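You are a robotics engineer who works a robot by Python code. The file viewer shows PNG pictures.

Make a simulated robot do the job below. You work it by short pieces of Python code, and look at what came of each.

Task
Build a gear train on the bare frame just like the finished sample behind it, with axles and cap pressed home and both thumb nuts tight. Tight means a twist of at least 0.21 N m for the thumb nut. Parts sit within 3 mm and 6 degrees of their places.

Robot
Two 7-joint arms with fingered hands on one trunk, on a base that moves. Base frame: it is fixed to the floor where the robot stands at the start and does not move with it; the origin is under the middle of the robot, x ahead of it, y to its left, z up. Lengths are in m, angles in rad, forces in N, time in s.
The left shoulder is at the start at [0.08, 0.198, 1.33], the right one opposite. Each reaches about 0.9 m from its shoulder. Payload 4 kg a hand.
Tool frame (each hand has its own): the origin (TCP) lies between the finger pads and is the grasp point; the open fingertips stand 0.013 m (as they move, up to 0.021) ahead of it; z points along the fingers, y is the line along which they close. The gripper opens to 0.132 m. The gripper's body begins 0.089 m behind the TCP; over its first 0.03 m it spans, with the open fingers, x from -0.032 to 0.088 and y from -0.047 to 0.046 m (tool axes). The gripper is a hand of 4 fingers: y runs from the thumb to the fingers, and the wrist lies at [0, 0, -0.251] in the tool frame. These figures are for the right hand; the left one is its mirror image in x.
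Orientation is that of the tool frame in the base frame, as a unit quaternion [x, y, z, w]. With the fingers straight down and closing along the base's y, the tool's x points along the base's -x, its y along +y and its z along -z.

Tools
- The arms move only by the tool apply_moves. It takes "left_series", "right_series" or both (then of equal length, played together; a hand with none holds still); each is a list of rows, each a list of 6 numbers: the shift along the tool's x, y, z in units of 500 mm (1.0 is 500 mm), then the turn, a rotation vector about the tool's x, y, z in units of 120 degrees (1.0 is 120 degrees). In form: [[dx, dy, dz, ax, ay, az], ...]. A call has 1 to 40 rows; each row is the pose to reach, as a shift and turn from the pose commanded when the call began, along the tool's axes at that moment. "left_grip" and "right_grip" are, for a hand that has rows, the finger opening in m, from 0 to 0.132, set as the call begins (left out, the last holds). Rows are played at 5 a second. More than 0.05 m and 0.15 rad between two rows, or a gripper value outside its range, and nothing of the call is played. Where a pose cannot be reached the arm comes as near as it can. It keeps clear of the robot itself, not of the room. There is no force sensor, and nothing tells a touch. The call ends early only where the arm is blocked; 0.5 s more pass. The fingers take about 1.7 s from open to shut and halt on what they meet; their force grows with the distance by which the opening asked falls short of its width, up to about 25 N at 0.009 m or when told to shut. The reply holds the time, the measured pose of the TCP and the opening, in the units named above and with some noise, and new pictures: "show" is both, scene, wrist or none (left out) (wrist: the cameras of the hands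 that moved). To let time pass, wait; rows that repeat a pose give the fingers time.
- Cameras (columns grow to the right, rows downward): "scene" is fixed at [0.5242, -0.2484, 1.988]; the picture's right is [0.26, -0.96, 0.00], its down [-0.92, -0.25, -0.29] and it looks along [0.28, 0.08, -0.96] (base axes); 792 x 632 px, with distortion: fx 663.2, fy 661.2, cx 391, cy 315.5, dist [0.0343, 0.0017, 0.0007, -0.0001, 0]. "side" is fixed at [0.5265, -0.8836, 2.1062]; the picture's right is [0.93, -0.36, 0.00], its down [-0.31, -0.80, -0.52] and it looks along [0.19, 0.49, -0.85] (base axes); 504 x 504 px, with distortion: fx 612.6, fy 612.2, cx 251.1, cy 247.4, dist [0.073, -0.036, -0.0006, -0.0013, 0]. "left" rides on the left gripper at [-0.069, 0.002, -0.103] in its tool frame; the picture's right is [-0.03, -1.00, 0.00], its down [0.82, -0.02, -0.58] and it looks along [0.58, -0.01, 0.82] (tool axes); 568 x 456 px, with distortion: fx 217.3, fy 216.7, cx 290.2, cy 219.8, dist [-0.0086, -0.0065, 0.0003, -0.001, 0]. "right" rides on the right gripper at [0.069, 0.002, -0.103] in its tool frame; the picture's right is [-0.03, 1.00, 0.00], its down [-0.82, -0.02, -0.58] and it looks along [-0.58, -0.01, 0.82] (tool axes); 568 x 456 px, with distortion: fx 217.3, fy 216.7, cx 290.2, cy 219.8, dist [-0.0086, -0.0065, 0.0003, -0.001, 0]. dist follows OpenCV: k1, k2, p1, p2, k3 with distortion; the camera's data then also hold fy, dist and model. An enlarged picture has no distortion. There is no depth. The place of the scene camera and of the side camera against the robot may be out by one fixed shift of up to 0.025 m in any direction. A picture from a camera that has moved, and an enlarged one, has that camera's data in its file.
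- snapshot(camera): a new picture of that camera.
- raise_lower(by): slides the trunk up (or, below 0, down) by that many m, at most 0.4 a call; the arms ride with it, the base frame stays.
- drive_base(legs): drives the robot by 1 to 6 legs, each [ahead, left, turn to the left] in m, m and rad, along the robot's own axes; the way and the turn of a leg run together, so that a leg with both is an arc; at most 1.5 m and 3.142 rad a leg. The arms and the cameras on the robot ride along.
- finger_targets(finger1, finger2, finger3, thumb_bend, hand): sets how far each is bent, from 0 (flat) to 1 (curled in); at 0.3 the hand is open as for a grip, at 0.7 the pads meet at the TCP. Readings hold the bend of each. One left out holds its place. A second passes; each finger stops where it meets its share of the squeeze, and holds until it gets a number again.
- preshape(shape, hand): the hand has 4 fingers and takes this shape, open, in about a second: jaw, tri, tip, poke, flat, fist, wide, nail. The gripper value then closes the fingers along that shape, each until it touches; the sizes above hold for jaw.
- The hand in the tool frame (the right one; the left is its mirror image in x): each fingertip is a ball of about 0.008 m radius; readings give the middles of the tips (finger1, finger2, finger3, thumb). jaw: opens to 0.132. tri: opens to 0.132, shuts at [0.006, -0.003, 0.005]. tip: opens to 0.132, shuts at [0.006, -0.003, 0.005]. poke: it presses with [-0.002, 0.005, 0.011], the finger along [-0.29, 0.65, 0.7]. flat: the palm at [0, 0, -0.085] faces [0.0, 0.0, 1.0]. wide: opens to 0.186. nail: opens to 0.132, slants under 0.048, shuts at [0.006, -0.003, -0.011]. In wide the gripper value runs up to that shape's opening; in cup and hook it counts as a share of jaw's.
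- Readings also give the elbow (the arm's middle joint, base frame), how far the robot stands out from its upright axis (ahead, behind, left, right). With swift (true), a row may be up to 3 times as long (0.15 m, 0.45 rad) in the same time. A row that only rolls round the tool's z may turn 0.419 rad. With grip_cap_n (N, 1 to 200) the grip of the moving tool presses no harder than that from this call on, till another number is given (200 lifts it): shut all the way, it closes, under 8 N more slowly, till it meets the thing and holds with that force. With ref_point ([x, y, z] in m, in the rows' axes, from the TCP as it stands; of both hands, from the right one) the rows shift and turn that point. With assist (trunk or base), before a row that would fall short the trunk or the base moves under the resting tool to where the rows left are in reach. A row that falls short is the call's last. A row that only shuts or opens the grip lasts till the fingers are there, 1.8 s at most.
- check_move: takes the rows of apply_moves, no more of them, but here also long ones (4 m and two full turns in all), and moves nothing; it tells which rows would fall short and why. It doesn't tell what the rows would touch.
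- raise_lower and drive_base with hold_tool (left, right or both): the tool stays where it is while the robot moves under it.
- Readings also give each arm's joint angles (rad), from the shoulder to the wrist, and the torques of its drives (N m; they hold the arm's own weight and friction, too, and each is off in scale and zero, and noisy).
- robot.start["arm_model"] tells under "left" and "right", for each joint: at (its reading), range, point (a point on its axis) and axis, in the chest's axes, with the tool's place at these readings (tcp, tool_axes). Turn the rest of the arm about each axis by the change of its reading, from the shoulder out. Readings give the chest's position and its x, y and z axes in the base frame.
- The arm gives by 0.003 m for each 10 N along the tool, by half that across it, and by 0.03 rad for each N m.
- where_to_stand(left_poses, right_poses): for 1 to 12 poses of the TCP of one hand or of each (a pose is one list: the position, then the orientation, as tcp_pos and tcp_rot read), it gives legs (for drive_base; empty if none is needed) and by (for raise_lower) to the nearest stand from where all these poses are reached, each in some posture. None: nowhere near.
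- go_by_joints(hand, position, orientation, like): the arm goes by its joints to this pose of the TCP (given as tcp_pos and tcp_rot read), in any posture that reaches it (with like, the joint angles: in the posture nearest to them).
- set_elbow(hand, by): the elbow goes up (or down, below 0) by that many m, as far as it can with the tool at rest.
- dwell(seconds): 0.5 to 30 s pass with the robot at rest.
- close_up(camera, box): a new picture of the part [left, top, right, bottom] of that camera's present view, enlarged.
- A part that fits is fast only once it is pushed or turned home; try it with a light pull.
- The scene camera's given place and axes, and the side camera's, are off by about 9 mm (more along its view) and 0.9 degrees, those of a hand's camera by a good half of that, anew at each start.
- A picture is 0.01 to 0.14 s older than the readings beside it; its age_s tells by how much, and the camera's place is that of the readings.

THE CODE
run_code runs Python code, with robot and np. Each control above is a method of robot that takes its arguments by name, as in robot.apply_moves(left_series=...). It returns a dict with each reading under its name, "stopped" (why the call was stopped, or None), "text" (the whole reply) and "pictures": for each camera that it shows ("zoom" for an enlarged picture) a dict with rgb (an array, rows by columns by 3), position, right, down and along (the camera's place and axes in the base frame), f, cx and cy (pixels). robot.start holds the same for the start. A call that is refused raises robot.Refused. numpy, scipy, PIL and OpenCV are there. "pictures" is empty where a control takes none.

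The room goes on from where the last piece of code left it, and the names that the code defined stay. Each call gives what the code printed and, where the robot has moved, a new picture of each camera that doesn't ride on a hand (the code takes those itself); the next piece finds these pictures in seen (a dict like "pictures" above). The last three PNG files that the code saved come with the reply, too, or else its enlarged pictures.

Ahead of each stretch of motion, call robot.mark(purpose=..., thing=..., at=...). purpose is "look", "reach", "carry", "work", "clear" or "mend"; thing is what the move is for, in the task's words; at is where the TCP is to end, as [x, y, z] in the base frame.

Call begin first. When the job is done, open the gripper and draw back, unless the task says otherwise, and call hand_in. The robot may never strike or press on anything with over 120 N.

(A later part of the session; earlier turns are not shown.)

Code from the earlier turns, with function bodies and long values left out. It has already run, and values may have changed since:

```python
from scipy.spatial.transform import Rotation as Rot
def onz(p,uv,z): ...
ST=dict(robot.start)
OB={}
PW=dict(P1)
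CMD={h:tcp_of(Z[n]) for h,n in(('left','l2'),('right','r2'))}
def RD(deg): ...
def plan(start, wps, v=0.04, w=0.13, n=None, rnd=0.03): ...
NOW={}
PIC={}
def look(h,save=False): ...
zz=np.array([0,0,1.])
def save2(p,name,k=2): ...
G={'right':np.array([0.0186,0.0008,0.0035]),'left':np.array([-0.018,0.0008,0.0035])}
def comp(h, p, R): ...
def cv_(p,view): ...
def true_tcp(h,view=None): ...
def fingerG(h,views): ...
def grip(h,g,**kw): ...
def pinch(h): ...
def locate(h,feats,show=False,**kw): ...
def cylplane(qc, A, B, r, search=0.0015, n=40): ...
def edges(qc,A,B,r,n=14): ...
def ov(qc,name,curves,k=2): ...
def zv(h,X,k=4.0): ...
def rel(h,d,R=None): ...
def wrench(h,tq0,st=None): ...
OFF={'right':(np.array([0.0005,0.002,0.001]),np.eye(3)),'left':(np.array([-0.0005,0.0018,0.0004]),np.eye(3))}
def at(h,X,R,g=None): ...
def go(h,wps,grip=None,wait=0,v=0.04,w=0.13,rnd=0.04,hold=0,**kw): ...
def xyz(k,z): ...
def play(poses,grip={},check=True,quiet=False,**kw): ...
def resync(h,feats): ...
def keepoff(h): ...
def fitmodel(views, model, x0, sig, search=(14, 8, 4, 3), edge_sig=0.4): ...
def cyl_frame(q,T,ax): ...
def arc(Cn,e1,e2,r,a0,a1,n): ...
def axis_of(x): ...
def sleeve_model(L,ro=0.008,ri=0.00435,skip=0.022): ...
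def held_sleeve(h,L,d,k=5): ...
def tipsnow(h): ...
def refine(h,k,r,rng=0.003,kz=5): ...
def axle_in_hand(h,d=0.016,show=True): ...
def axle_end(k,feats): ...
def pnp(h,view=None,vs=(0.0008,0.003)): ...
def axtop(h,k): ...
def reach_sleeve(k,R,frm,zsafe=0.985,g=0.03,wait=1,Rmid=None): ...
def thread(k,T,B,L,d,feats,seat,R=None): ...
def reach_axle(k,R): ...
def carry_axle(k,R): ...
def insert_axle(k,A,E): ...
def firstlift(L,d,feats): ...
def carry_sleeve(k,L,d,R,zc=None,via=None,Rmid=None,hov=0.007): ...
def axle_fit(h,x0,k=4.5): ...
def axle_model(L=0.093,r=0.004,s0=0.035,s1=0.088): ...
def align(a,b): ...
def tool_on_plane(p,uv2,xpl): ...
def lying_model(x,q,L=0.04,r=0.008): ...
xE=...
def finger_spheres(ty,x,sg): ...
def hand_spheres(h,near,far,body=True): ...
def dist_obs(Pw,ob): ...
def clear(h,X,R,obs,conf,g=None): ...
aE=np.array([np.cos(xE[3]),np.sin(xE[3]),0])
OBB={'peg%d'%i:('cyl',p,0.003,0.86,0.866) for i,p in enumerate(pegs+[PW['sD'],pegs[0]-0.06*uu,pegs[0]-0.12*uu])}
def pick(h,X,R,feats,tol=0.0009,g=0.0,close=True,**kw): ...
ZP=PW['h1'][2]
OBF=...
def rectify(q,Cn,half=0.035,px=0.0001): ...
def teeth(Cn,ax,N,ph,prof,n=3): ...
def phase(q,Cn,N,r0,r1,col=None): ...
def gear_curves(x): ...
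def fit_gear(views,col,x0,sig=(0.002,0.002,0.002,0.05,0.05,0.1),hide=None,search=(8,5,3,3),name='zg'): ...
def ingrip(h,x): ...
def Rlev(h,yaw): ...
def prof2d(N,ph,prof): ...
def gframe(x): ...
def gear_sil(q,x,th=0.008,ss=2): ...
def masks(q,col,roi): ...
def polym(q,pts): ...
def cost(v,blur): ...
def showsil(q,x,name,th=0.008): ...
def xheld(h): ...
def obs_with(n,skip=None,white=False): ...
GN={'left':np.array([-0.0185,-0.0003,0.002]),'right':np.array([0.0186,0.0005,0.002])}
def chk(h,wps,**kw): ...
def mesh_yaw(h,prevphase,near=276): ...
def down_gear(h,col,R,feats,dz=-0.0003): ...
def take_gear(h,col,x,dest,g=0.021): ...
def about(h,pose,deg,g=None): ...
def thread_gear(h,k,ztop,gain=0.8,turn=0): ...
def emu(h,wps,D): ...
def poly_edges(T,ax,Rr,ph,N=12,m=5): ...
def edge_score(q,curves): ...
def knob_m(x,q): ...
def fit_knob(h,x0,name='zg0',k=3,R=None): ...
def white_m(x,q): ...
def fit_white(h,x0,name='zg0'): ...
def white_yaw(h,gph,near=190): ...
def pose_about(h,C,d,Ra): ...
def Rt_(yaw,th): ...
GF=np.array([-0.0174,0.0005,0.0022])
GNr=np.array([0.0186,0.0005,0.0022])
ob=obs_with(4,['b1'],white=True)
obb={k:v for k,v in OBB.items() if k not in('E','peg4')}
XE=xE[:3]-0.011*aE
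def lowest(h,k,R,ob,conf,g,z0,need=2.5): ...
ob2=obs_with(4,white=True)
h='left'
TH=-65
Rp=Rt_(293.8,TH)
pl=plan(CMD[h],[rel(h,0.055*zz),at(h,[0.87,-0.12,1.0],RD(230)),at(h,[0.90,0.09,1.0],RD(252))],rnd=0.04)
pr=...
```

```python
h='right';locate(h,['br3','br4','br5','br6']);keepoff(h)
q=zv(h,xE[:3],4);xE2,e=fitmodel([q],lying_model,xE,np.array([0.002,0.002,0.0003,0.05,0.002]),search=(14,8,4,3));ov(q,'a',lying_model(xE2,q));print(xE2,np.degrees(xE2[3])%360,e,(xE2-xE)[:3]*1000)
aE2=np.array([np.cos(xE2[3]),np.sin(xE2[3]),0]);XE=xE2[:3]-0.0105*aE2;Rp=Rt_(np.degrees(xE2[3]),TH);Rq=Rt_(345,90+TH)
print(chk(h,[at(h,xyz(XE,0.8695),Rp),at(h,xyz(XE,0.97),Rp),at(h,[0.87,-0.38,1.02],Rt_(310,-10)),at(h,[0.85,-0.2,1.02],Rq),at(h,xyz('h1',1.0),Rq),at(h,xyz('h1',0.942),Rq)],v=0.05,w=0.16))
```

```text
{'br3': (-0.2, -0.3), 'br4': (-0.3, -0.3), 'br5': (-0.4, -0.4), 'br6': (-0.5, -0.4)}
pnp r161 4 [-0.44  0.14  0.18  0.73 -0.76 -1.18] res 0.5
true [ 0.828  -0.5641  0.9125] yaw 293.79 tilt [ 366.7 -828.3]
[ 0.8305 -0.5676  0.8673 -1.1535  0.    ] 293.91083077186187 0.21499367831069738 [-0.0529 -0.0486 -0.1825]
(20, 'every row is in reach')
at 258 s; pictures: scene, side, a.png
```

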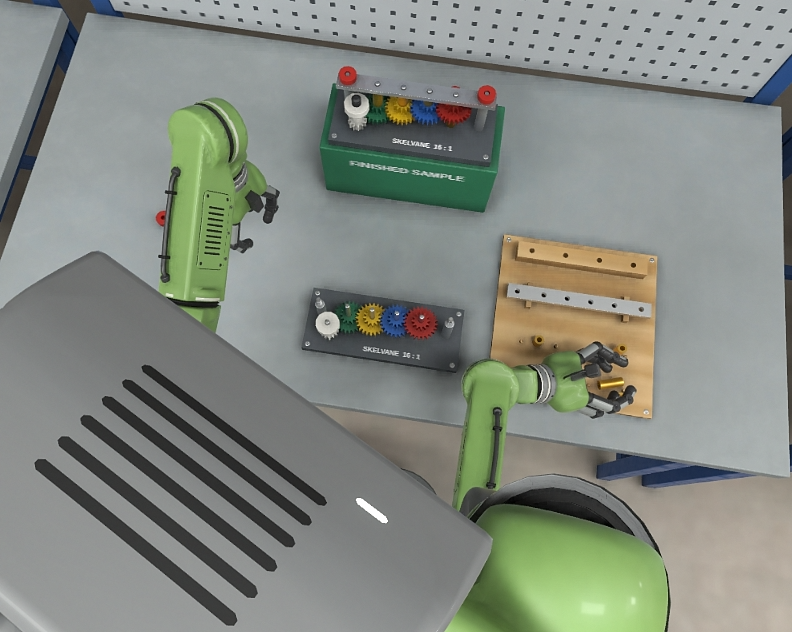

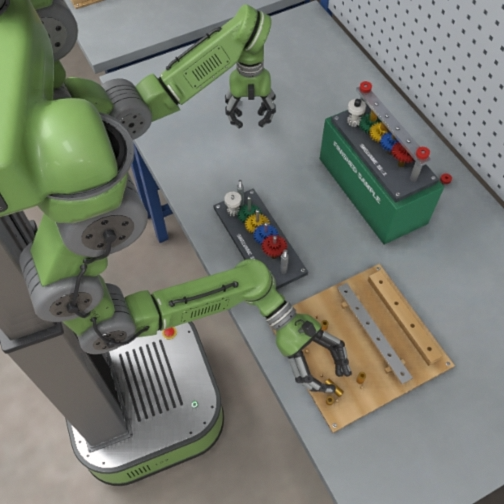

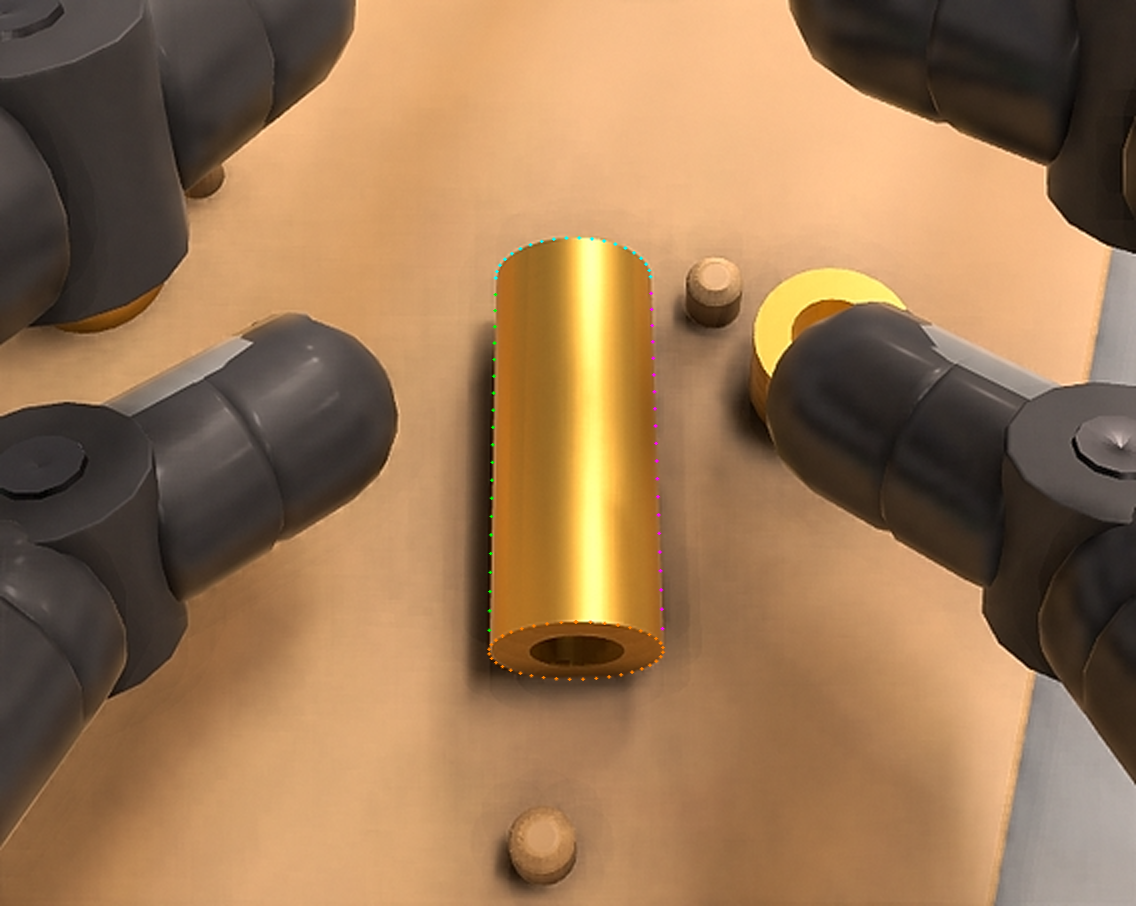

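```python
h='right';tq0=np.array(ST['right_joint torques']);X=xyz(XE,0.8684)
go(h,[at(h,X+0.012*zz,Rp),at(h,X,Rp)],v=0.012,rnd=0.01)
locate(h,['br3','br4','br5','br6']);keepoff(h)
q=zv(h,xE2[:3],4);xE3,e=fitmodel([q],lying_model,xE2,np.array([0.002,0.002,0.0003,0.05,0.002]),search=(14,8,4,3));ov(q,'a',lying_model(xE3,q))
d=pinch(h)-xE3[:3];print('pinch rel sleeve: along %.1f side %.1f up %.1f'%(d@aE2*1000,d@np.cross(zz,aE2)*1000,d[2]*1000),wrench(h,tq0));tipsnow(h)
```

```text
right r162 tcp [ 0.8288 -0.5629  0.8866] yaw 293.87 err mm [-0.9 -2.1  2.7] mrad [ 1.1  0.5 -0.9] grip 0.0289 q [-0.065, -0.466, 0.41, 1.342, 1.55, 1.349, -0.25] tq [-0.04, 1.91, 6.62, 6.18, -0.53, -0.25, -0.02]
{'br4': (0.6, 0.2), 'br5': (0.5, -0.0), 'br6': (0.5, -0.2)}
pnp r162 3 [-0.27 -0.04  0.68  0.62  0.41 -0.95] res 0.2
true [ 0.8292 -0.5632  0.886 ] yaw 294.00 tilt [ 366.7 -828.5]
pinch rel sleeve: along -10.1 side 0.2 up 2.1 [ 1.3834 -2.821  -2.3382]
259.7 0.0289 [0.61, 0.61, 0.61, 0.62] [[18.4, 23.2, 5.1], [-17.7, 23.4, 4.6], [-17.9, -22.5, 5.2], [18.8, -23.2, 5.4]]
at 260 s; pictures: scene, side, a.png
```

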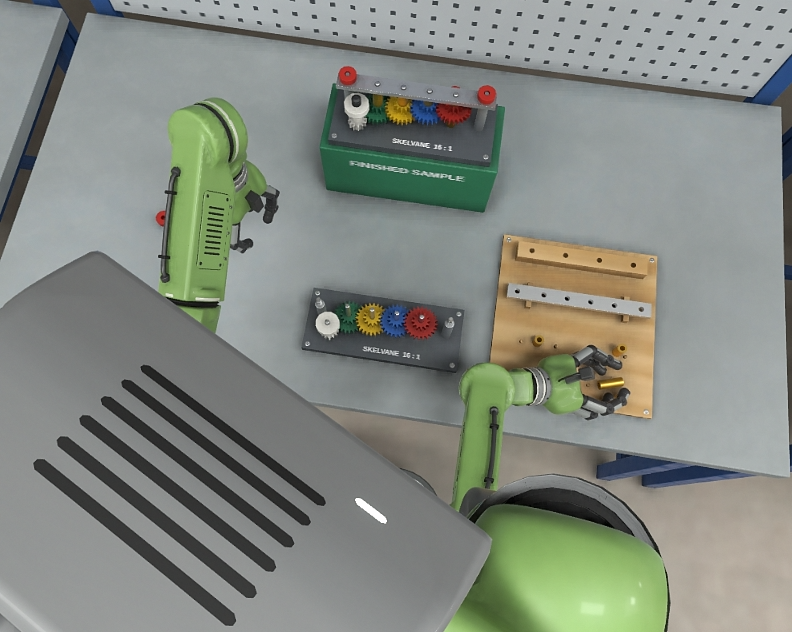

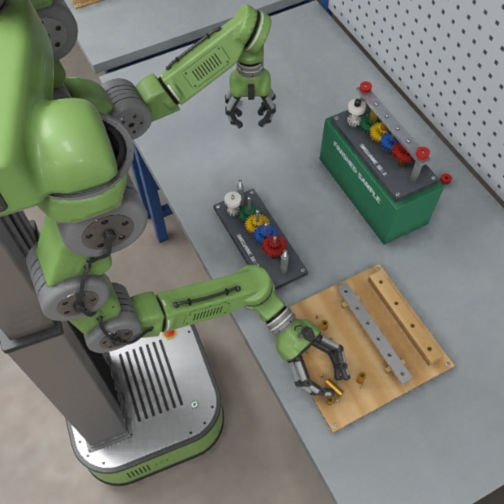

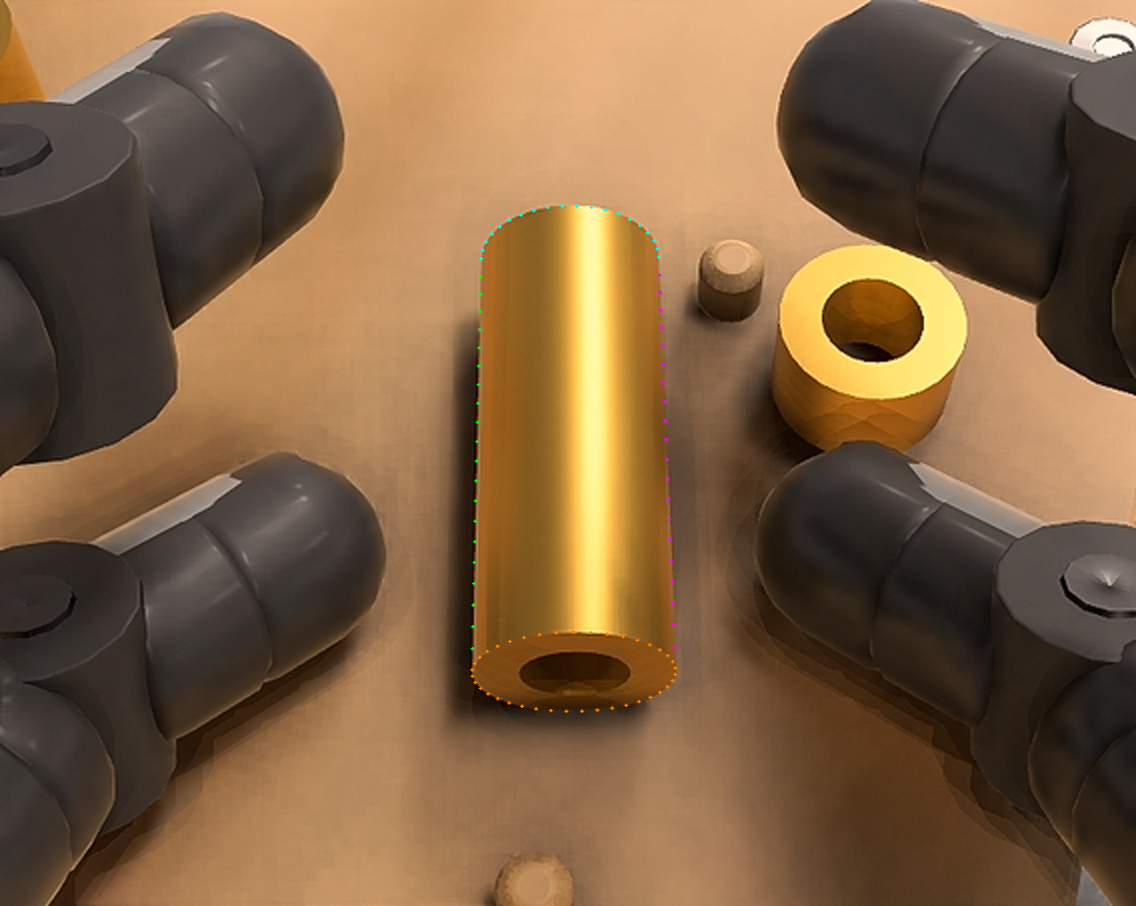

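```python
h='right';tq0=np.array(ST['right_joint torques'])
go(h,[rel(h,-0.0018*zz)]);locate(h,['br4','br5','br6','sH']);keepoff(h)
q=zv(h,xE2[:3],4);xE3,e=fitmodel([q],lying_model,xE2,np.array([0.002,0.002,0.0003,0.05,0.002]),search=(14,8,4,3));ov(q,'a',lying_model(xE3,q))
d=pinch(h)-xE3[:3];print('pinch rel sleeve: along %.1f side %.1f up %.1f'%(d@aE2*1000,d@np.cross(zz,aE2)*1000,d[2]*1000),wrench(h,tq0));tipsnow(h)
assert d[2]<0.002
grip(h,0.008,grip_cap_n=4);tipsnow(h)
robot.mark(purpose='carry',thing='spacer sleeve',at=list(at(h,xyz('h1',0.945),Rq)[0]))
play({h:[CMD[h]]*2+[rel(h,0.003*zz),rel(h,0.008*zz)]});tipsnow(h)
locate(h,['br4','br5','br6','sH']);keepoff(h)
x0=xE3.copy();x0[:3]=pinch(h)-d;q=zv(h,x0[:3],4);qs=zv('scene',x0[:3],6);qd=zv('side',x0[:3],6)
xE4,e=fitmodel([q],lying_model,x0,np.array([0.002,0.002,0.002,0.05,0.1]),search=(14,8,4,3));ov(q,'a',lying_model(xE4,q));ov(qd,'b',lying_model(xE4,qd));print(xE4,e,(pinch(h)-xE4[:3])*1000)
```

```text
right r163 tcp [ 0.8289 -0.5629  0.8863] yaw 293.78 err mm [-0.7 -2.1  4.3] mrad [ 0.  -0.7 -0.9] grip 0.0291 q [-0.065, -0.464, 0.408, 1.34, 1.548, 1.347, -0.248] tq [-0.8, 1.56, 4.9, 4.36, 0.19, -0.11, 0.07]
{'br4': (0.5, 0.2), 'br5': (0.4, -0.0), 'br6': (0.3, -0.2), 'sH': (-0.6, -0.2)}
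pnp r163 4 [-0.51  0.11  0.82  1.22  0.34 -0.15] res 0.4
true [ 0.8295 -0.5631  0.8857] yaw 293.83 tilt [ 366.9 -829.4]
pinch rel sleeve: along -9.9 side 0.4 up 1.7 [ 2.3581  0.4294 -6.1616]
260.1 0.0291 [0.61, 0.61, 0.61, 0.62] [[18.4, 23.2, 5.1], [-17.7, 23.4, 4.6], [-17.9, -22.5, 5.2], [18.8, -23.2, 5.4]]
right r164 tcp [ 0.8277 -0.5622  0.8857] yaw 294.33 err mm [-1.9 -1.4  3.6] mrad [-1.4  4.3 -2.3] grip 0.0091 q [-0.066, -0.463, 0.408, 1.337, 1.545, 1.353, -0.253] tq [-1.45, 1.68, 5.49, 4.43, 0.49, -0.28, 0.09]
261.4 0.0091 [0.71, 0.65, 0.68, 0.68] [[18.5, 6.9, 3.4], [-17.8, 16.1, 6.6], [-18.3, -11.0, 4.6], [17.5, -9.9, 3.8]]
right r165 tcp [ 0.8289 -0.563   0.8897] yaw 293.87 err mm [-0.8 -2.2 -0.3] mrad [ 2.4  2.2 -3.1] grip 0.0087 q [-0.068, -0.478, 0.422, 1.36, 1.555, 1.361, -0.272] tq [-0.55, 3.22, 7.1, 6.48, -1.1, -0.38, 0.09]
262.8 0.0087 [0.68, 0.68, 0.65, 0.67] [[17.8, 12.3, 4.8], [-18.0, 10.9, 4.7], [-18.3, -15.8, 6.4], [17.9, -12.0, 4.5]]
{'br4': (-1.6, -1.0), 'br5': (-1.8, -0.7), 'br6': (-1.9, -0.3), 'sH': (-0.7, -0.2)}
pnp r165 4 [-0.53  0.08 -0.84  0.49 -1.95 -1.7 ] res 0.4
true [ 0.8294 -0.5623  0.8904] yaw 293.90 tilt [ 366.3 -827.8]
[ 0.833  -0.5675  0.8672 -1.2393 -0.0161] 0.46398553921510893 [-6.2823  9.9317  6.5479]
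at 263 s; pictures: scene, side, a.png, b.png
```

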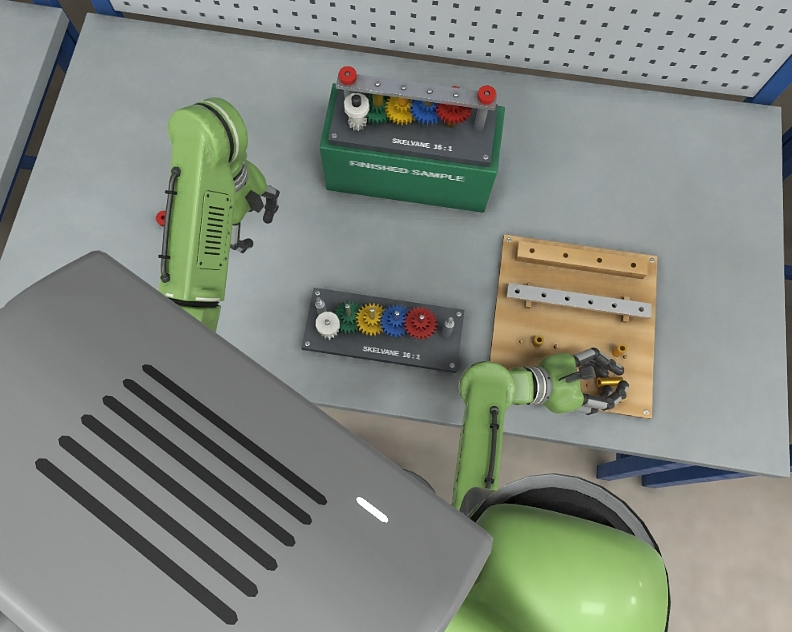

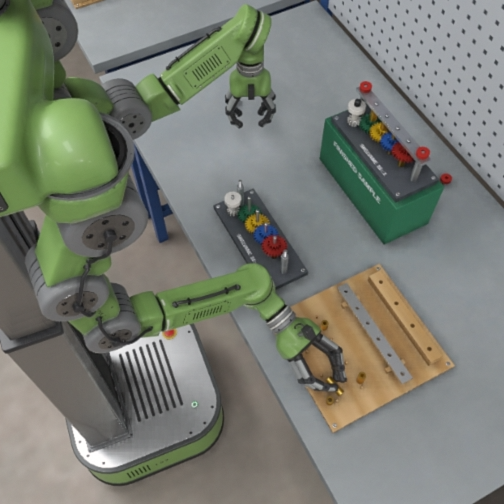

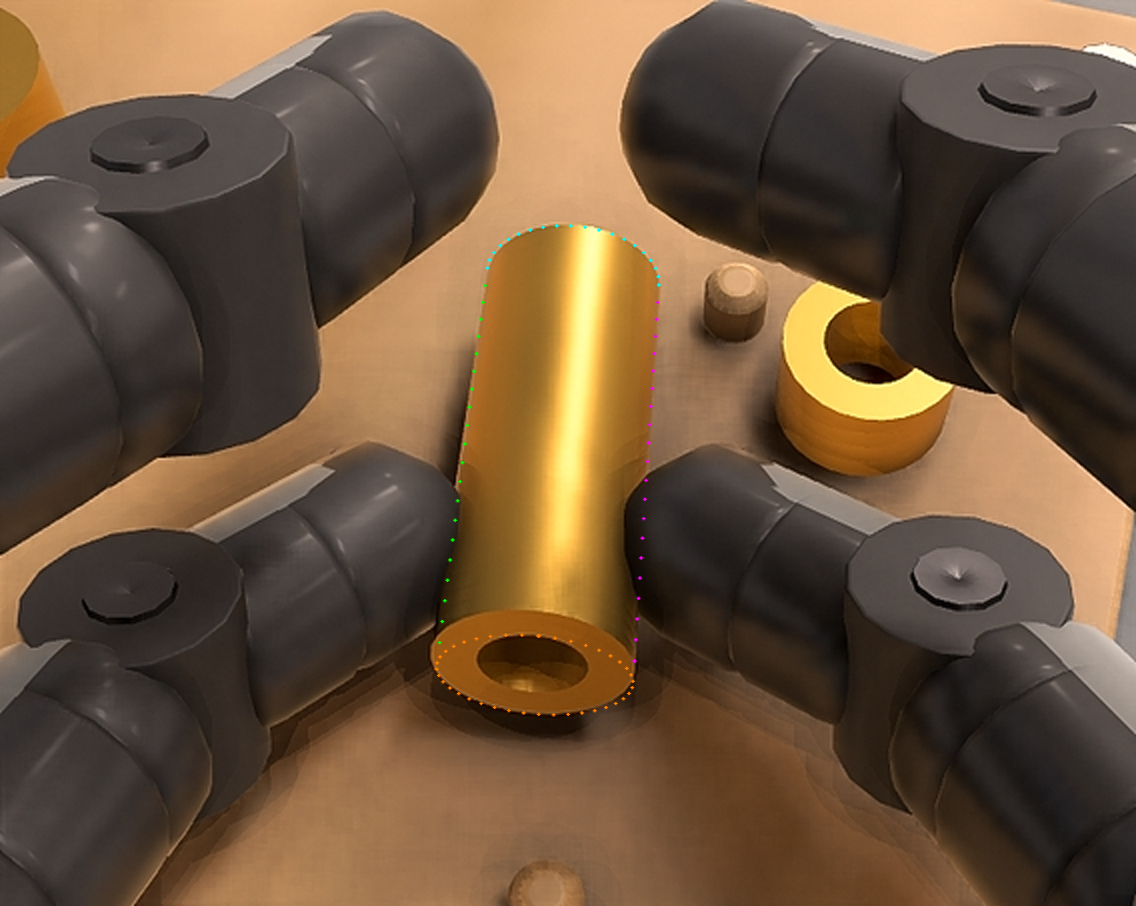

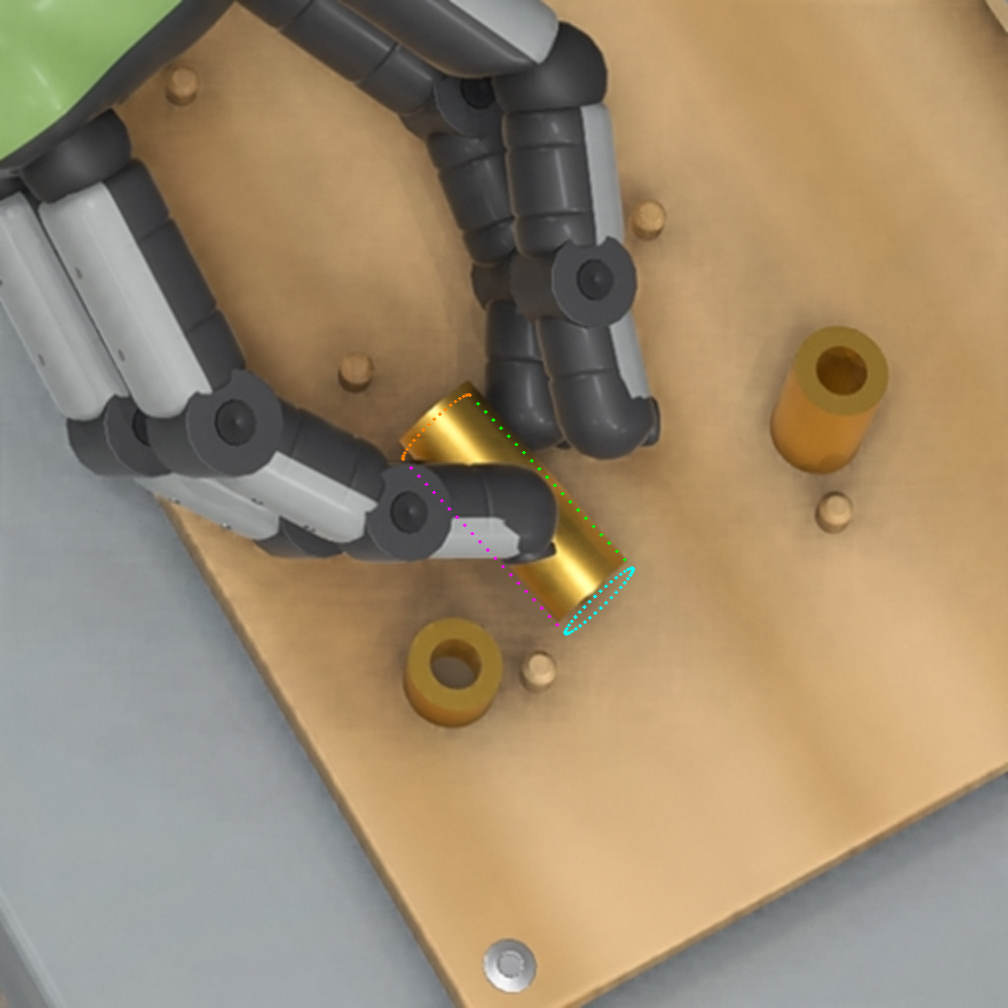

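```python
def slv_m(L=0.04,r=0.008,skip=None):
    # x: top centre(3), axis (toward top) azimuth, elevation
    def m(x,q):
        T=x[:3];ax=np.array([np.cos(x[3])*np.cos(x[4]),np.sin(x[3])*np.cos(x[4]),np.sin(x[4])]);e1,e2,dist=cyl_frame(q,T,ax);al=np.arccos(min(r/dist,1));out=[]
        if (q['position']-T)@ax>0:out+=[arc(T,e1,e2,r,0,2*np.pi,50),arc(T,e1,e2,0.00435,0,2*np.pi,40)]
        else:out.append(arc(T,e1,e2,r,-al,al,20))
        out.append(arc(T-L*ax,e1,e2,r,-al*0.9,al*0.9,30))
        for sg in(1,-1):out.append(T+r*(np.cos(al)*e1+sg*np.sin(al)*e2)-np.outer(np.linspace(0.02,L,12),ax))
        return out
    return m
def sax(x):return np.array([np.cos(x[3])*np.cos(x[4]),np.sin(x[3])*np.cos(x[4]),np.sin(x[4])])
h='right';m=slv_m();T0=onz(q,np.array([532,662])/2,0.873);best=[]
for el in(0.05,0.15,0.25):
    x,e=fitmodel([q],m,np.r_[T0,np.radians(109),el],np.array([0.002,0.002,0.002,0.05,0.1]),search=(10,6,4,3));best.append((e,x));print(x.round(4),round(e,2))
xs=min(best,key=lambda r:r[0])[1];ov(q,'a',m(xs,q));ov(qd,'b',m(xs,qd))
P,R=NOW[h];a=sax(xs);tips=np.array(ST['right_fingertips']);Cp=P+R@np.array([GF[0],(tips[1,1]+tips[2,1])/2+0.0005,GF[2]+0.0005])
d=Cp-xs[:3];print('el',np.degrees(xs[4]),'pinch from top',-d@a*1000,'off axis',(d-(d@a)*a)*1000,'bottom z',(xs[:3]-0.04*a)[2])
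```

```text
[ 0.826  -0.5475  0.8729  1.9023  0.1261] 0.23
[ 0.826  -0.5475  0.8729  1.9023  0.1264] 0.22
[ 0.826  -0.5475  0.8729  1.9023  0.1268] 0.23
el 7.239486944546705 pinch from top 9.814063182446706 off axis [ 0.0106 -0.2525  1.9067] bottom z 0.8678372562281381
at 263 s; pictures: a.png, b.png
```

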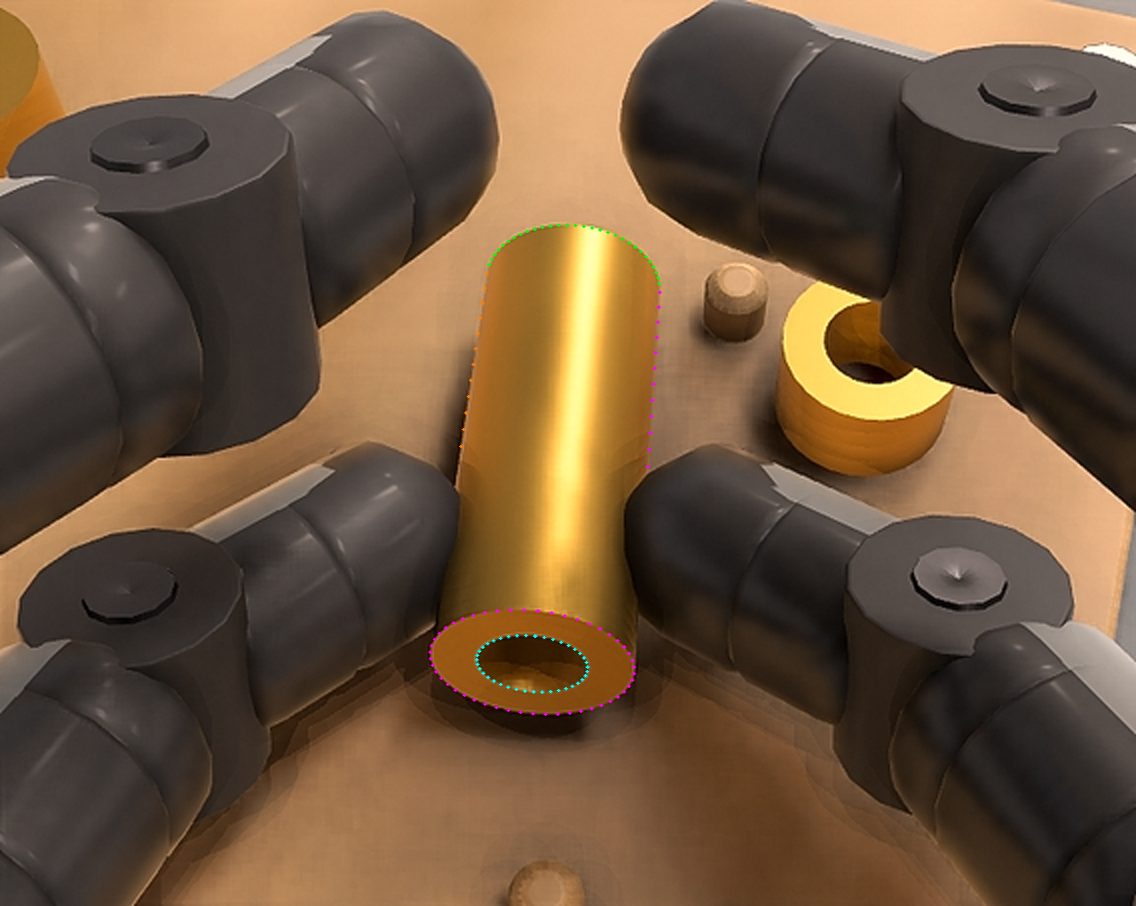

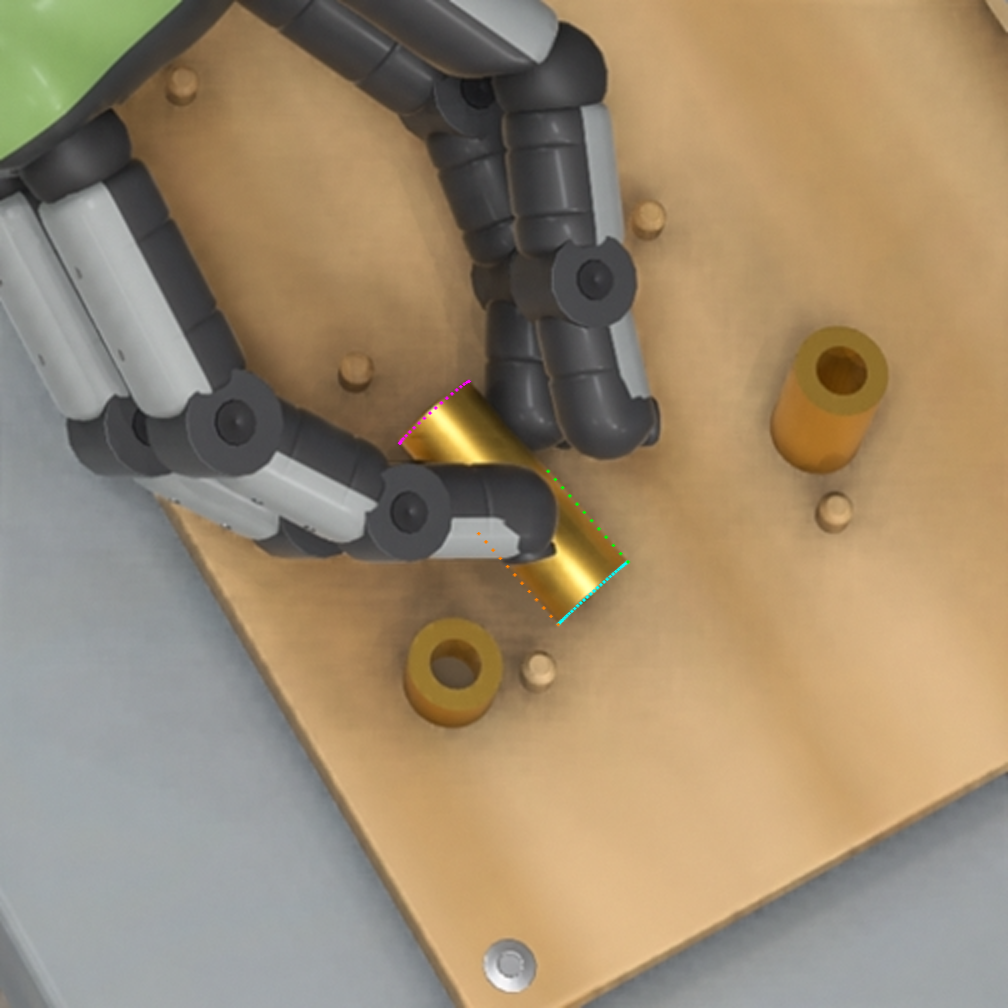

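```python
h='right';G[h]=NOW[h][1].T@(Cp-NOW[h][0]);keepoff(h)
Bc=xs[:3]-0.04*a;k_=np.cross(a,zz);k_/=np.linalg.norm(k_);dn=np.cross(a,k_);print(dn);E0=Bc+0.008*dn;print(E0)
ang=np.pi/2-xs[4];R0=CMD[h][1];R1=RD(292);rv=Rot.from_matrix(R1@R0.T).as_rotvec();ps=[]
for s in (0.05,0.15,0.27,0.39,0.51,0.63,0.75,0.86,0.95,1.0):
    X=E0+Rot.from_rotvec(k_*ang*s).apply(Cp-E0)+0.0004*zz;ps.append(at(h,X,Rot.from_rotvec(rv*s).as_matrix()@R0))
print(X,[clear(h,P+R@G[h]+OFF[h][0],R,obb,[(12,14)]) for P,R in ps])
robot.mark(purpose='mend',thing='spacer sleeve',at=list(ps[-1][0]))
play({h:ps});tipsnow(h);save2(PIC[h],'R',2)
locate(h,['br4','br5','br6','sG','sH','b_sFR']);keepoff(h)
Tn=E0+Rot.from_rotvec(k_*ang).apply(xs[:3]-E0);print(Tn)
q=zv(h,Tn,4);qd=zv('side',Tn,6);qs=zv('scene',Tn,6);ms=sleeve_model(0.04);x0=np.r_[Tn,0,0];ov(q,'a',ms(x0,q));ov(qd,'b',ms(x0,qd))
```

```text
[-0.041   0.1192 -0.992 ]
[ 0.8386 -0.5841  0.8599]
[ 0.8418 -0.5935  0.8905] [(np.float64(8.1), 'board'), (np.float64(9.0), 'sH'), (np.float64(9.6), 'sH'), (np.float64(10.8), 'sH'), (np.float64(12.3), 'sH'), (np.float64(13.7), 'sH'), (np.float64(14.6), 'sH'), (np.float64(15.0), 'sH'), (np.float64(15.3), 'sH'), (np.float64(15.5), 'sH')]
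right r166 tcp [ 0.8451 -0.6107  0.8944] yaw 291.95 err mm [-1.6 -1.8  1.7] mrad [ 2.2  4.  -0.9] grip 0.0087 q [0.616, -0.124, 0.792, 0.99, 2.459, 2.04, -1.679] tq [-0.8, 8.71, 10.92, 6.46, -0.28, -0.09, 0.02]
265.3 0.0087 [0.68, 0.67, 0.67, 0.67] [[17.8, 12.3, 4.8], [-18.2, 13.4, 4.5], [-18.7, -12.5, 5.5], [17.9, -12.0, 4.5]]
{'br4': (-0.1, 0.2), 'br5': (-0.2, -0.1), 'br6': (-0.4, -0.5), 'b_sFR': (-1.4, -0.9)}
pnp r166 4 [-1.55  0.37  1.03  1.9   1.15  0.45] res 1.9
true [ 0.8461 -0.6096  0.8937] yaw 291.97 tilt [-4.4 -0. ]
[ 0.8412 -0.5916  0.8999]
at 265 s; pictures: scene, side, R.png, a.png, b.png
```

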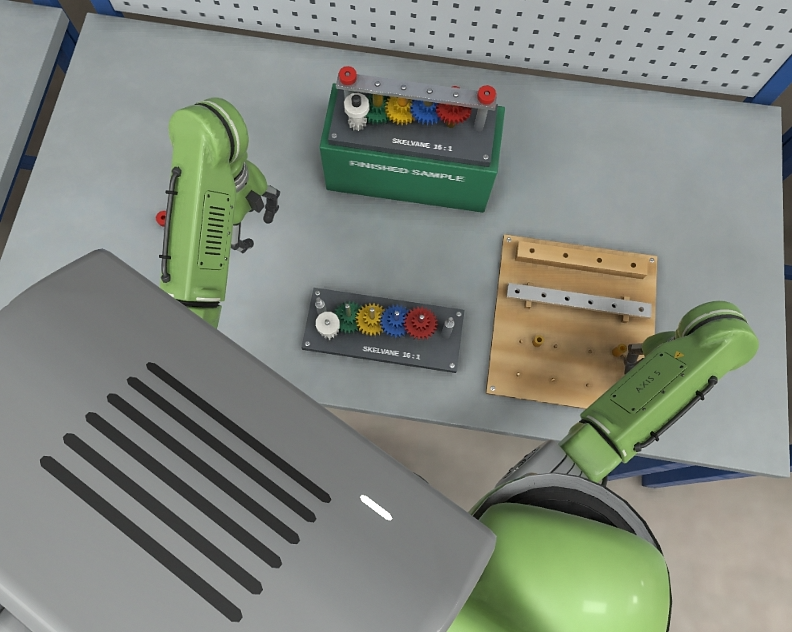

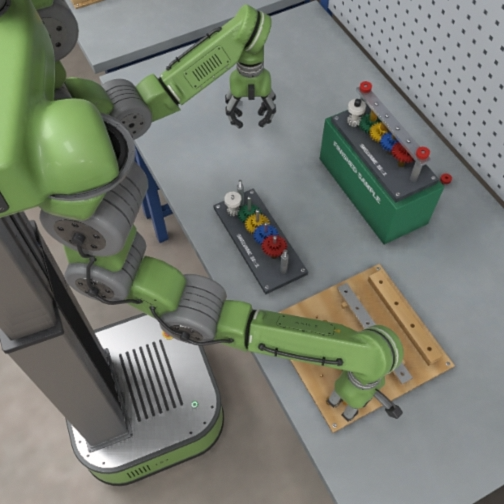

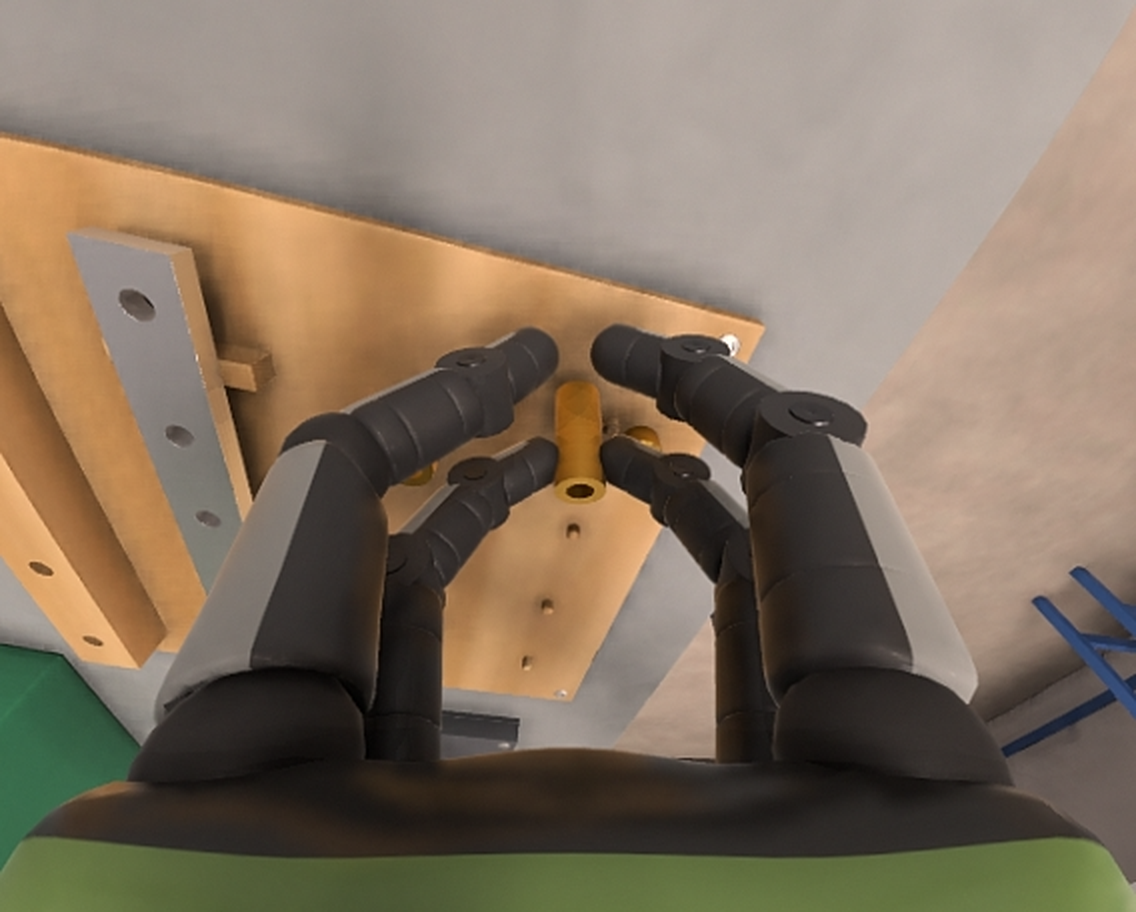

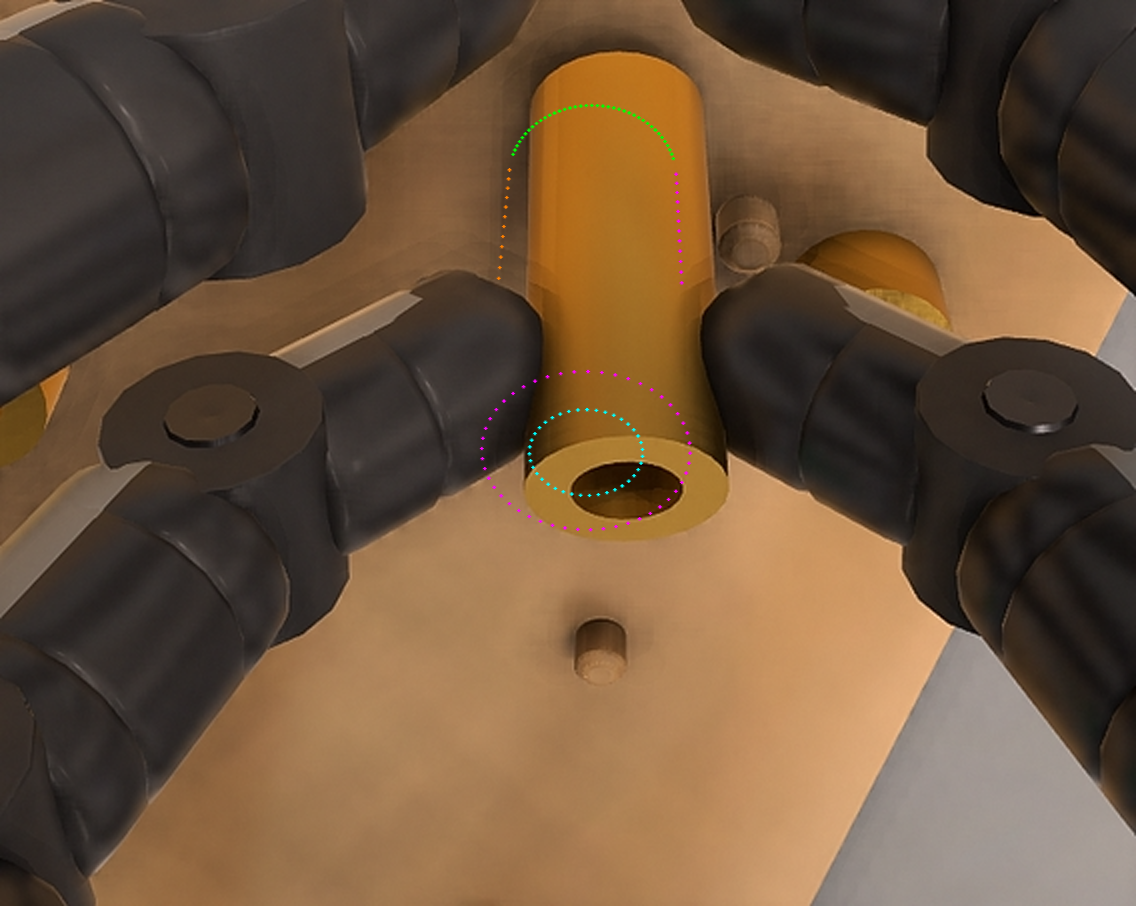

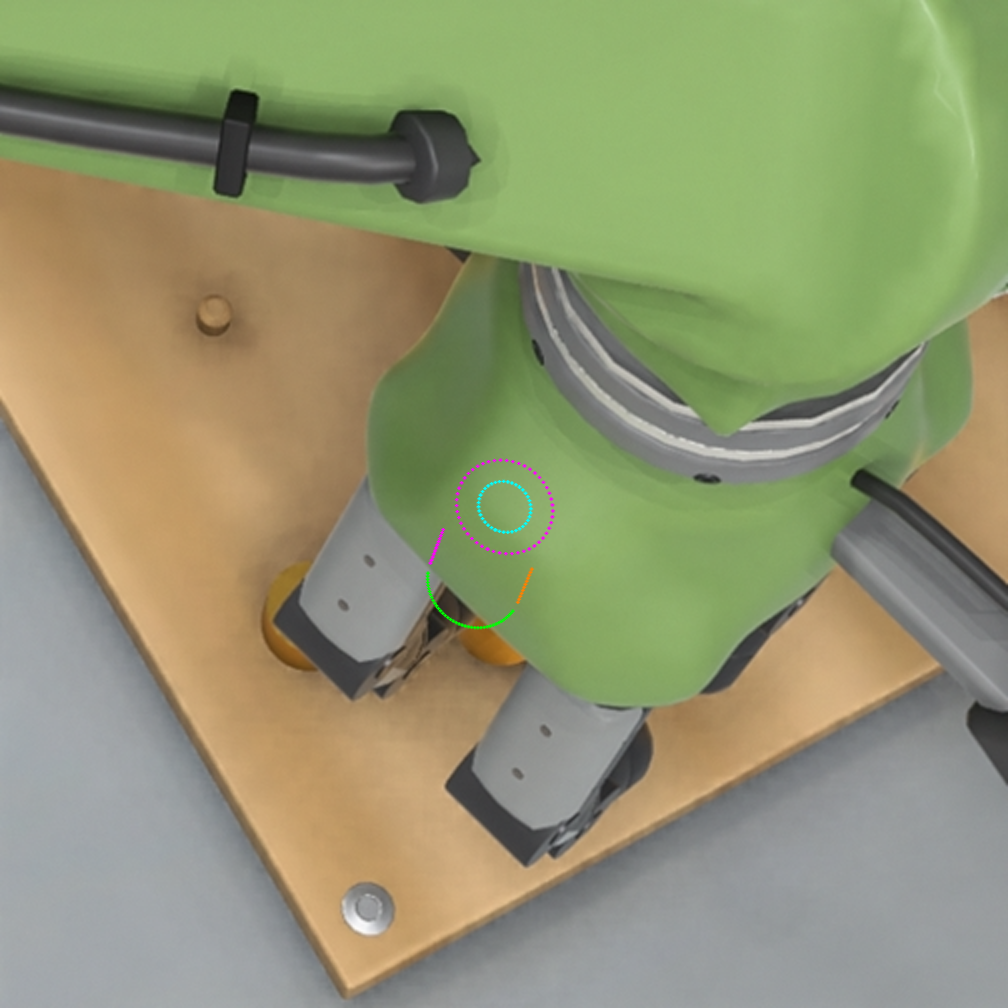

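```python
h='right';OB.pop(('b_sFR',h,PIC[h]['name']),None);pnp(h);NOW[h]=true_tcp(h);keepoff(h);q=zv(h,Tn,4)
# re-pick the top centre in this zoom from the former one
Tg=onz(q,np.array([627,489])/2,0.8995);best=[]
for el in(1.2,1.3,1.4):
    x,e=fitmodel([q],m,np.r_[Tg,np.radians(112),el],np.array([0.002,0.002,0.002,0.3,0.1]),search=(14,8,4,3));best.append((e,x));print(x.round(4),round(e,2))
xs=min(best,key=lambda r:r[0])[1];ov(q,'a',m(xs,q))
def far_off(xs):
    P,R=NOW[h];a=sax(xs);tips=np.array(ST['right_fingertips']);Cp=P+R@np.array([GF[0],(tips[1,1]+tips[2,1])/2+0.0005,GF[2]])
    d=Cp-xs[:3];Bc=xs[:3]-0.04*a;print('lean',90-np.degrees(xs[4]),'az',np.degrees(xs[3]),'pinch from top',-d@a*1000,'off axis (tool)',R.T@(d-(d@a)*a)*1000,'lowest edge z',Bc[2]-0.008*np.cos(xs[4]));return Cp,a,Bc
Cp,a,Bc=far_off(xs)
```

```text
pnp r166 3 [-1.11  0.27  0.76  2.43  0.63 -1.  ] res 0.4
[ 0.8367 -0.5896  0.9002  2.      1.2652] 0.21
[ 0.8367 -0.5897  0.9002  2.0001  1.2656] 0.22
[ 0.8367 -0.5897  0.9002  1.9995  1.2658] 0.21
lean 17.507721487997117 az 114.58960761905726 pinch from top 9.651307887554848 off axis (tool) [ 2.0252  0.1919 -0.6373] lowest edge z 0.8596490561030499
at 265 s; pictures: a.png
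```

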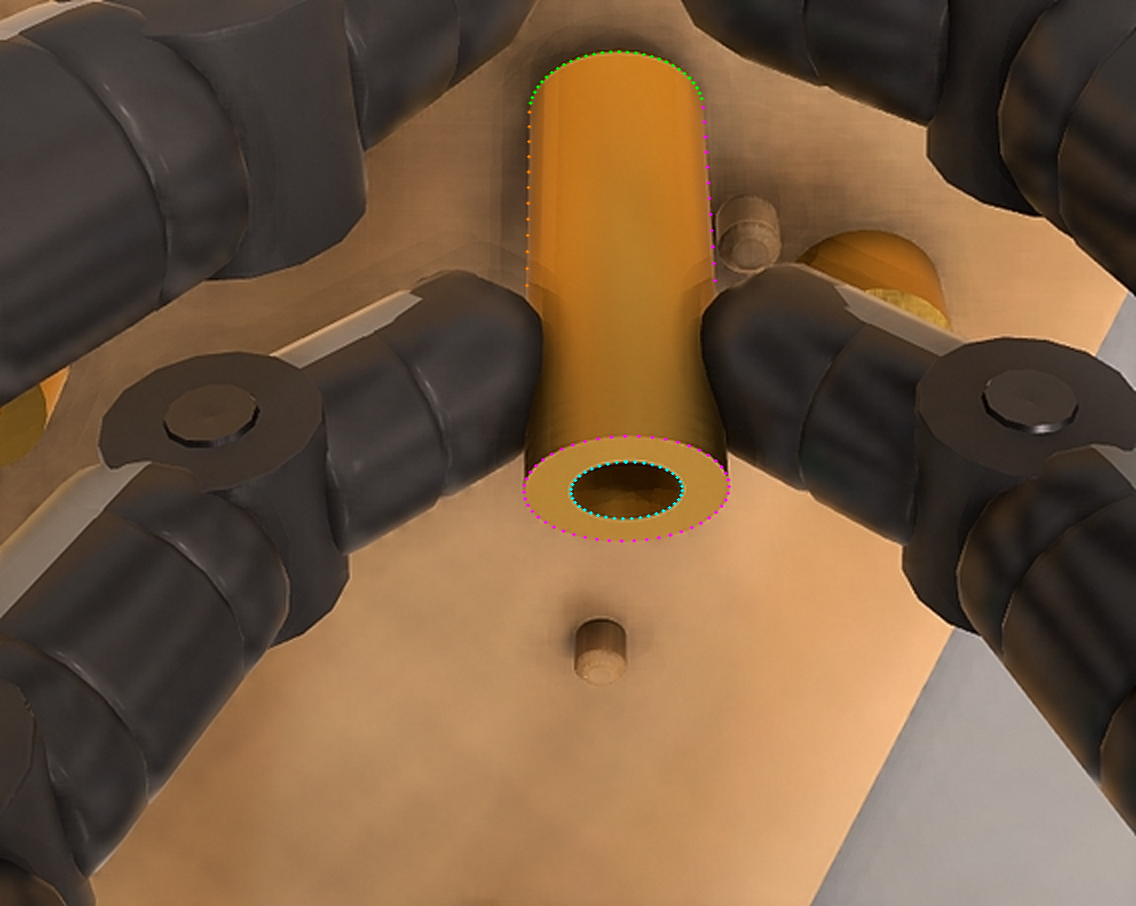

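```python
h='right';ingrip(h,np.r_[xs[:3],a[:2]/a[2],0]);pn=pinch(h);R1=Rlev(h,295);Rq=Rlev(h,342)
robot.mark(purpose='carry',thing='spacer sleeve',at=list(at(h,xyz('h1',ZP+0.08),Rq)[0]))
go(h,[at(h,pn+0.03*zz,CMD[h][1]),at(h,pn+[0,0.03,0.10],R1),at(h,[0.85,-0.32,1.015],Rlev(h,320)),at(h,xyz(PW['h1']+[0.005,-0.04,0],1.012),Rq),at(h,xyz('h1',1.008),Rq),at(h,xyz('h1',0.9484+0.047),Rq)],v=0.04,rnd=0.04);tipsnow(h)
save2(PIC[h],'R',2)
locate(h,['f_sBL','f_sFL','postL','t2','f_sBR']);keepoff(h)
look('left');locate('left',['f_sBL','f_sBR','postL','t2','t3'])
x0=xheld(h)[:5];q=zv(h,x0[:3]-0.015*zz,3.5);ql=zv('left',x0[:3]-0.03*zz,6);ov(q,'a',ms(x0,q));ov(ql,'b',ms(x0,ql))
```

```text
in tool [-22.34   0.91  -6.36] axis [-17.28   0.93] dph 8.0
right r167 tcp [ 0.8393 -0.1137  0.9828] yaw 342.01 err mm [-1.7 -1.2  1.3] mrad [ 1.3 -1.6  2.3] grip 0.0085 q [-0.524, 0.014, 1.019, 0.695, 2.375, 2.515, -1.667] tq [-0.01, 11.98, 12.35, 6.59, 0.25, 0.23, 0.05]
269.4 0.0085 [0.68, 0.67, 0.67, 0.67] [[17.8, 12.3, 4.8], [-17.9, 12.1, 4.5], [-18.7, -12.5, 5.5], [17.9, -12.0, 4.5]]
{'f_sBL': (0.2, -2.5)}
pnp r167 1 [-1.15  0.63 -0.1  -1.59 -3.12 -1.92] res 0.1
true [ 0.8394 -0.112   0.9835] yaw 342.00 tilt [-290.7   82.3]
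{'f_sBL': (-1.1, 0.1)}
pnp l168 1 [ 0.46 -0.08  0.01  0.35  1.99 -0.11] res 0.1
true [0.8966 0.0756 1.0025] yaw 252.09 tilt [ 1.7 -2.2]
at 270 s; pictures: scene, side, R.png, a.png, b.png
```

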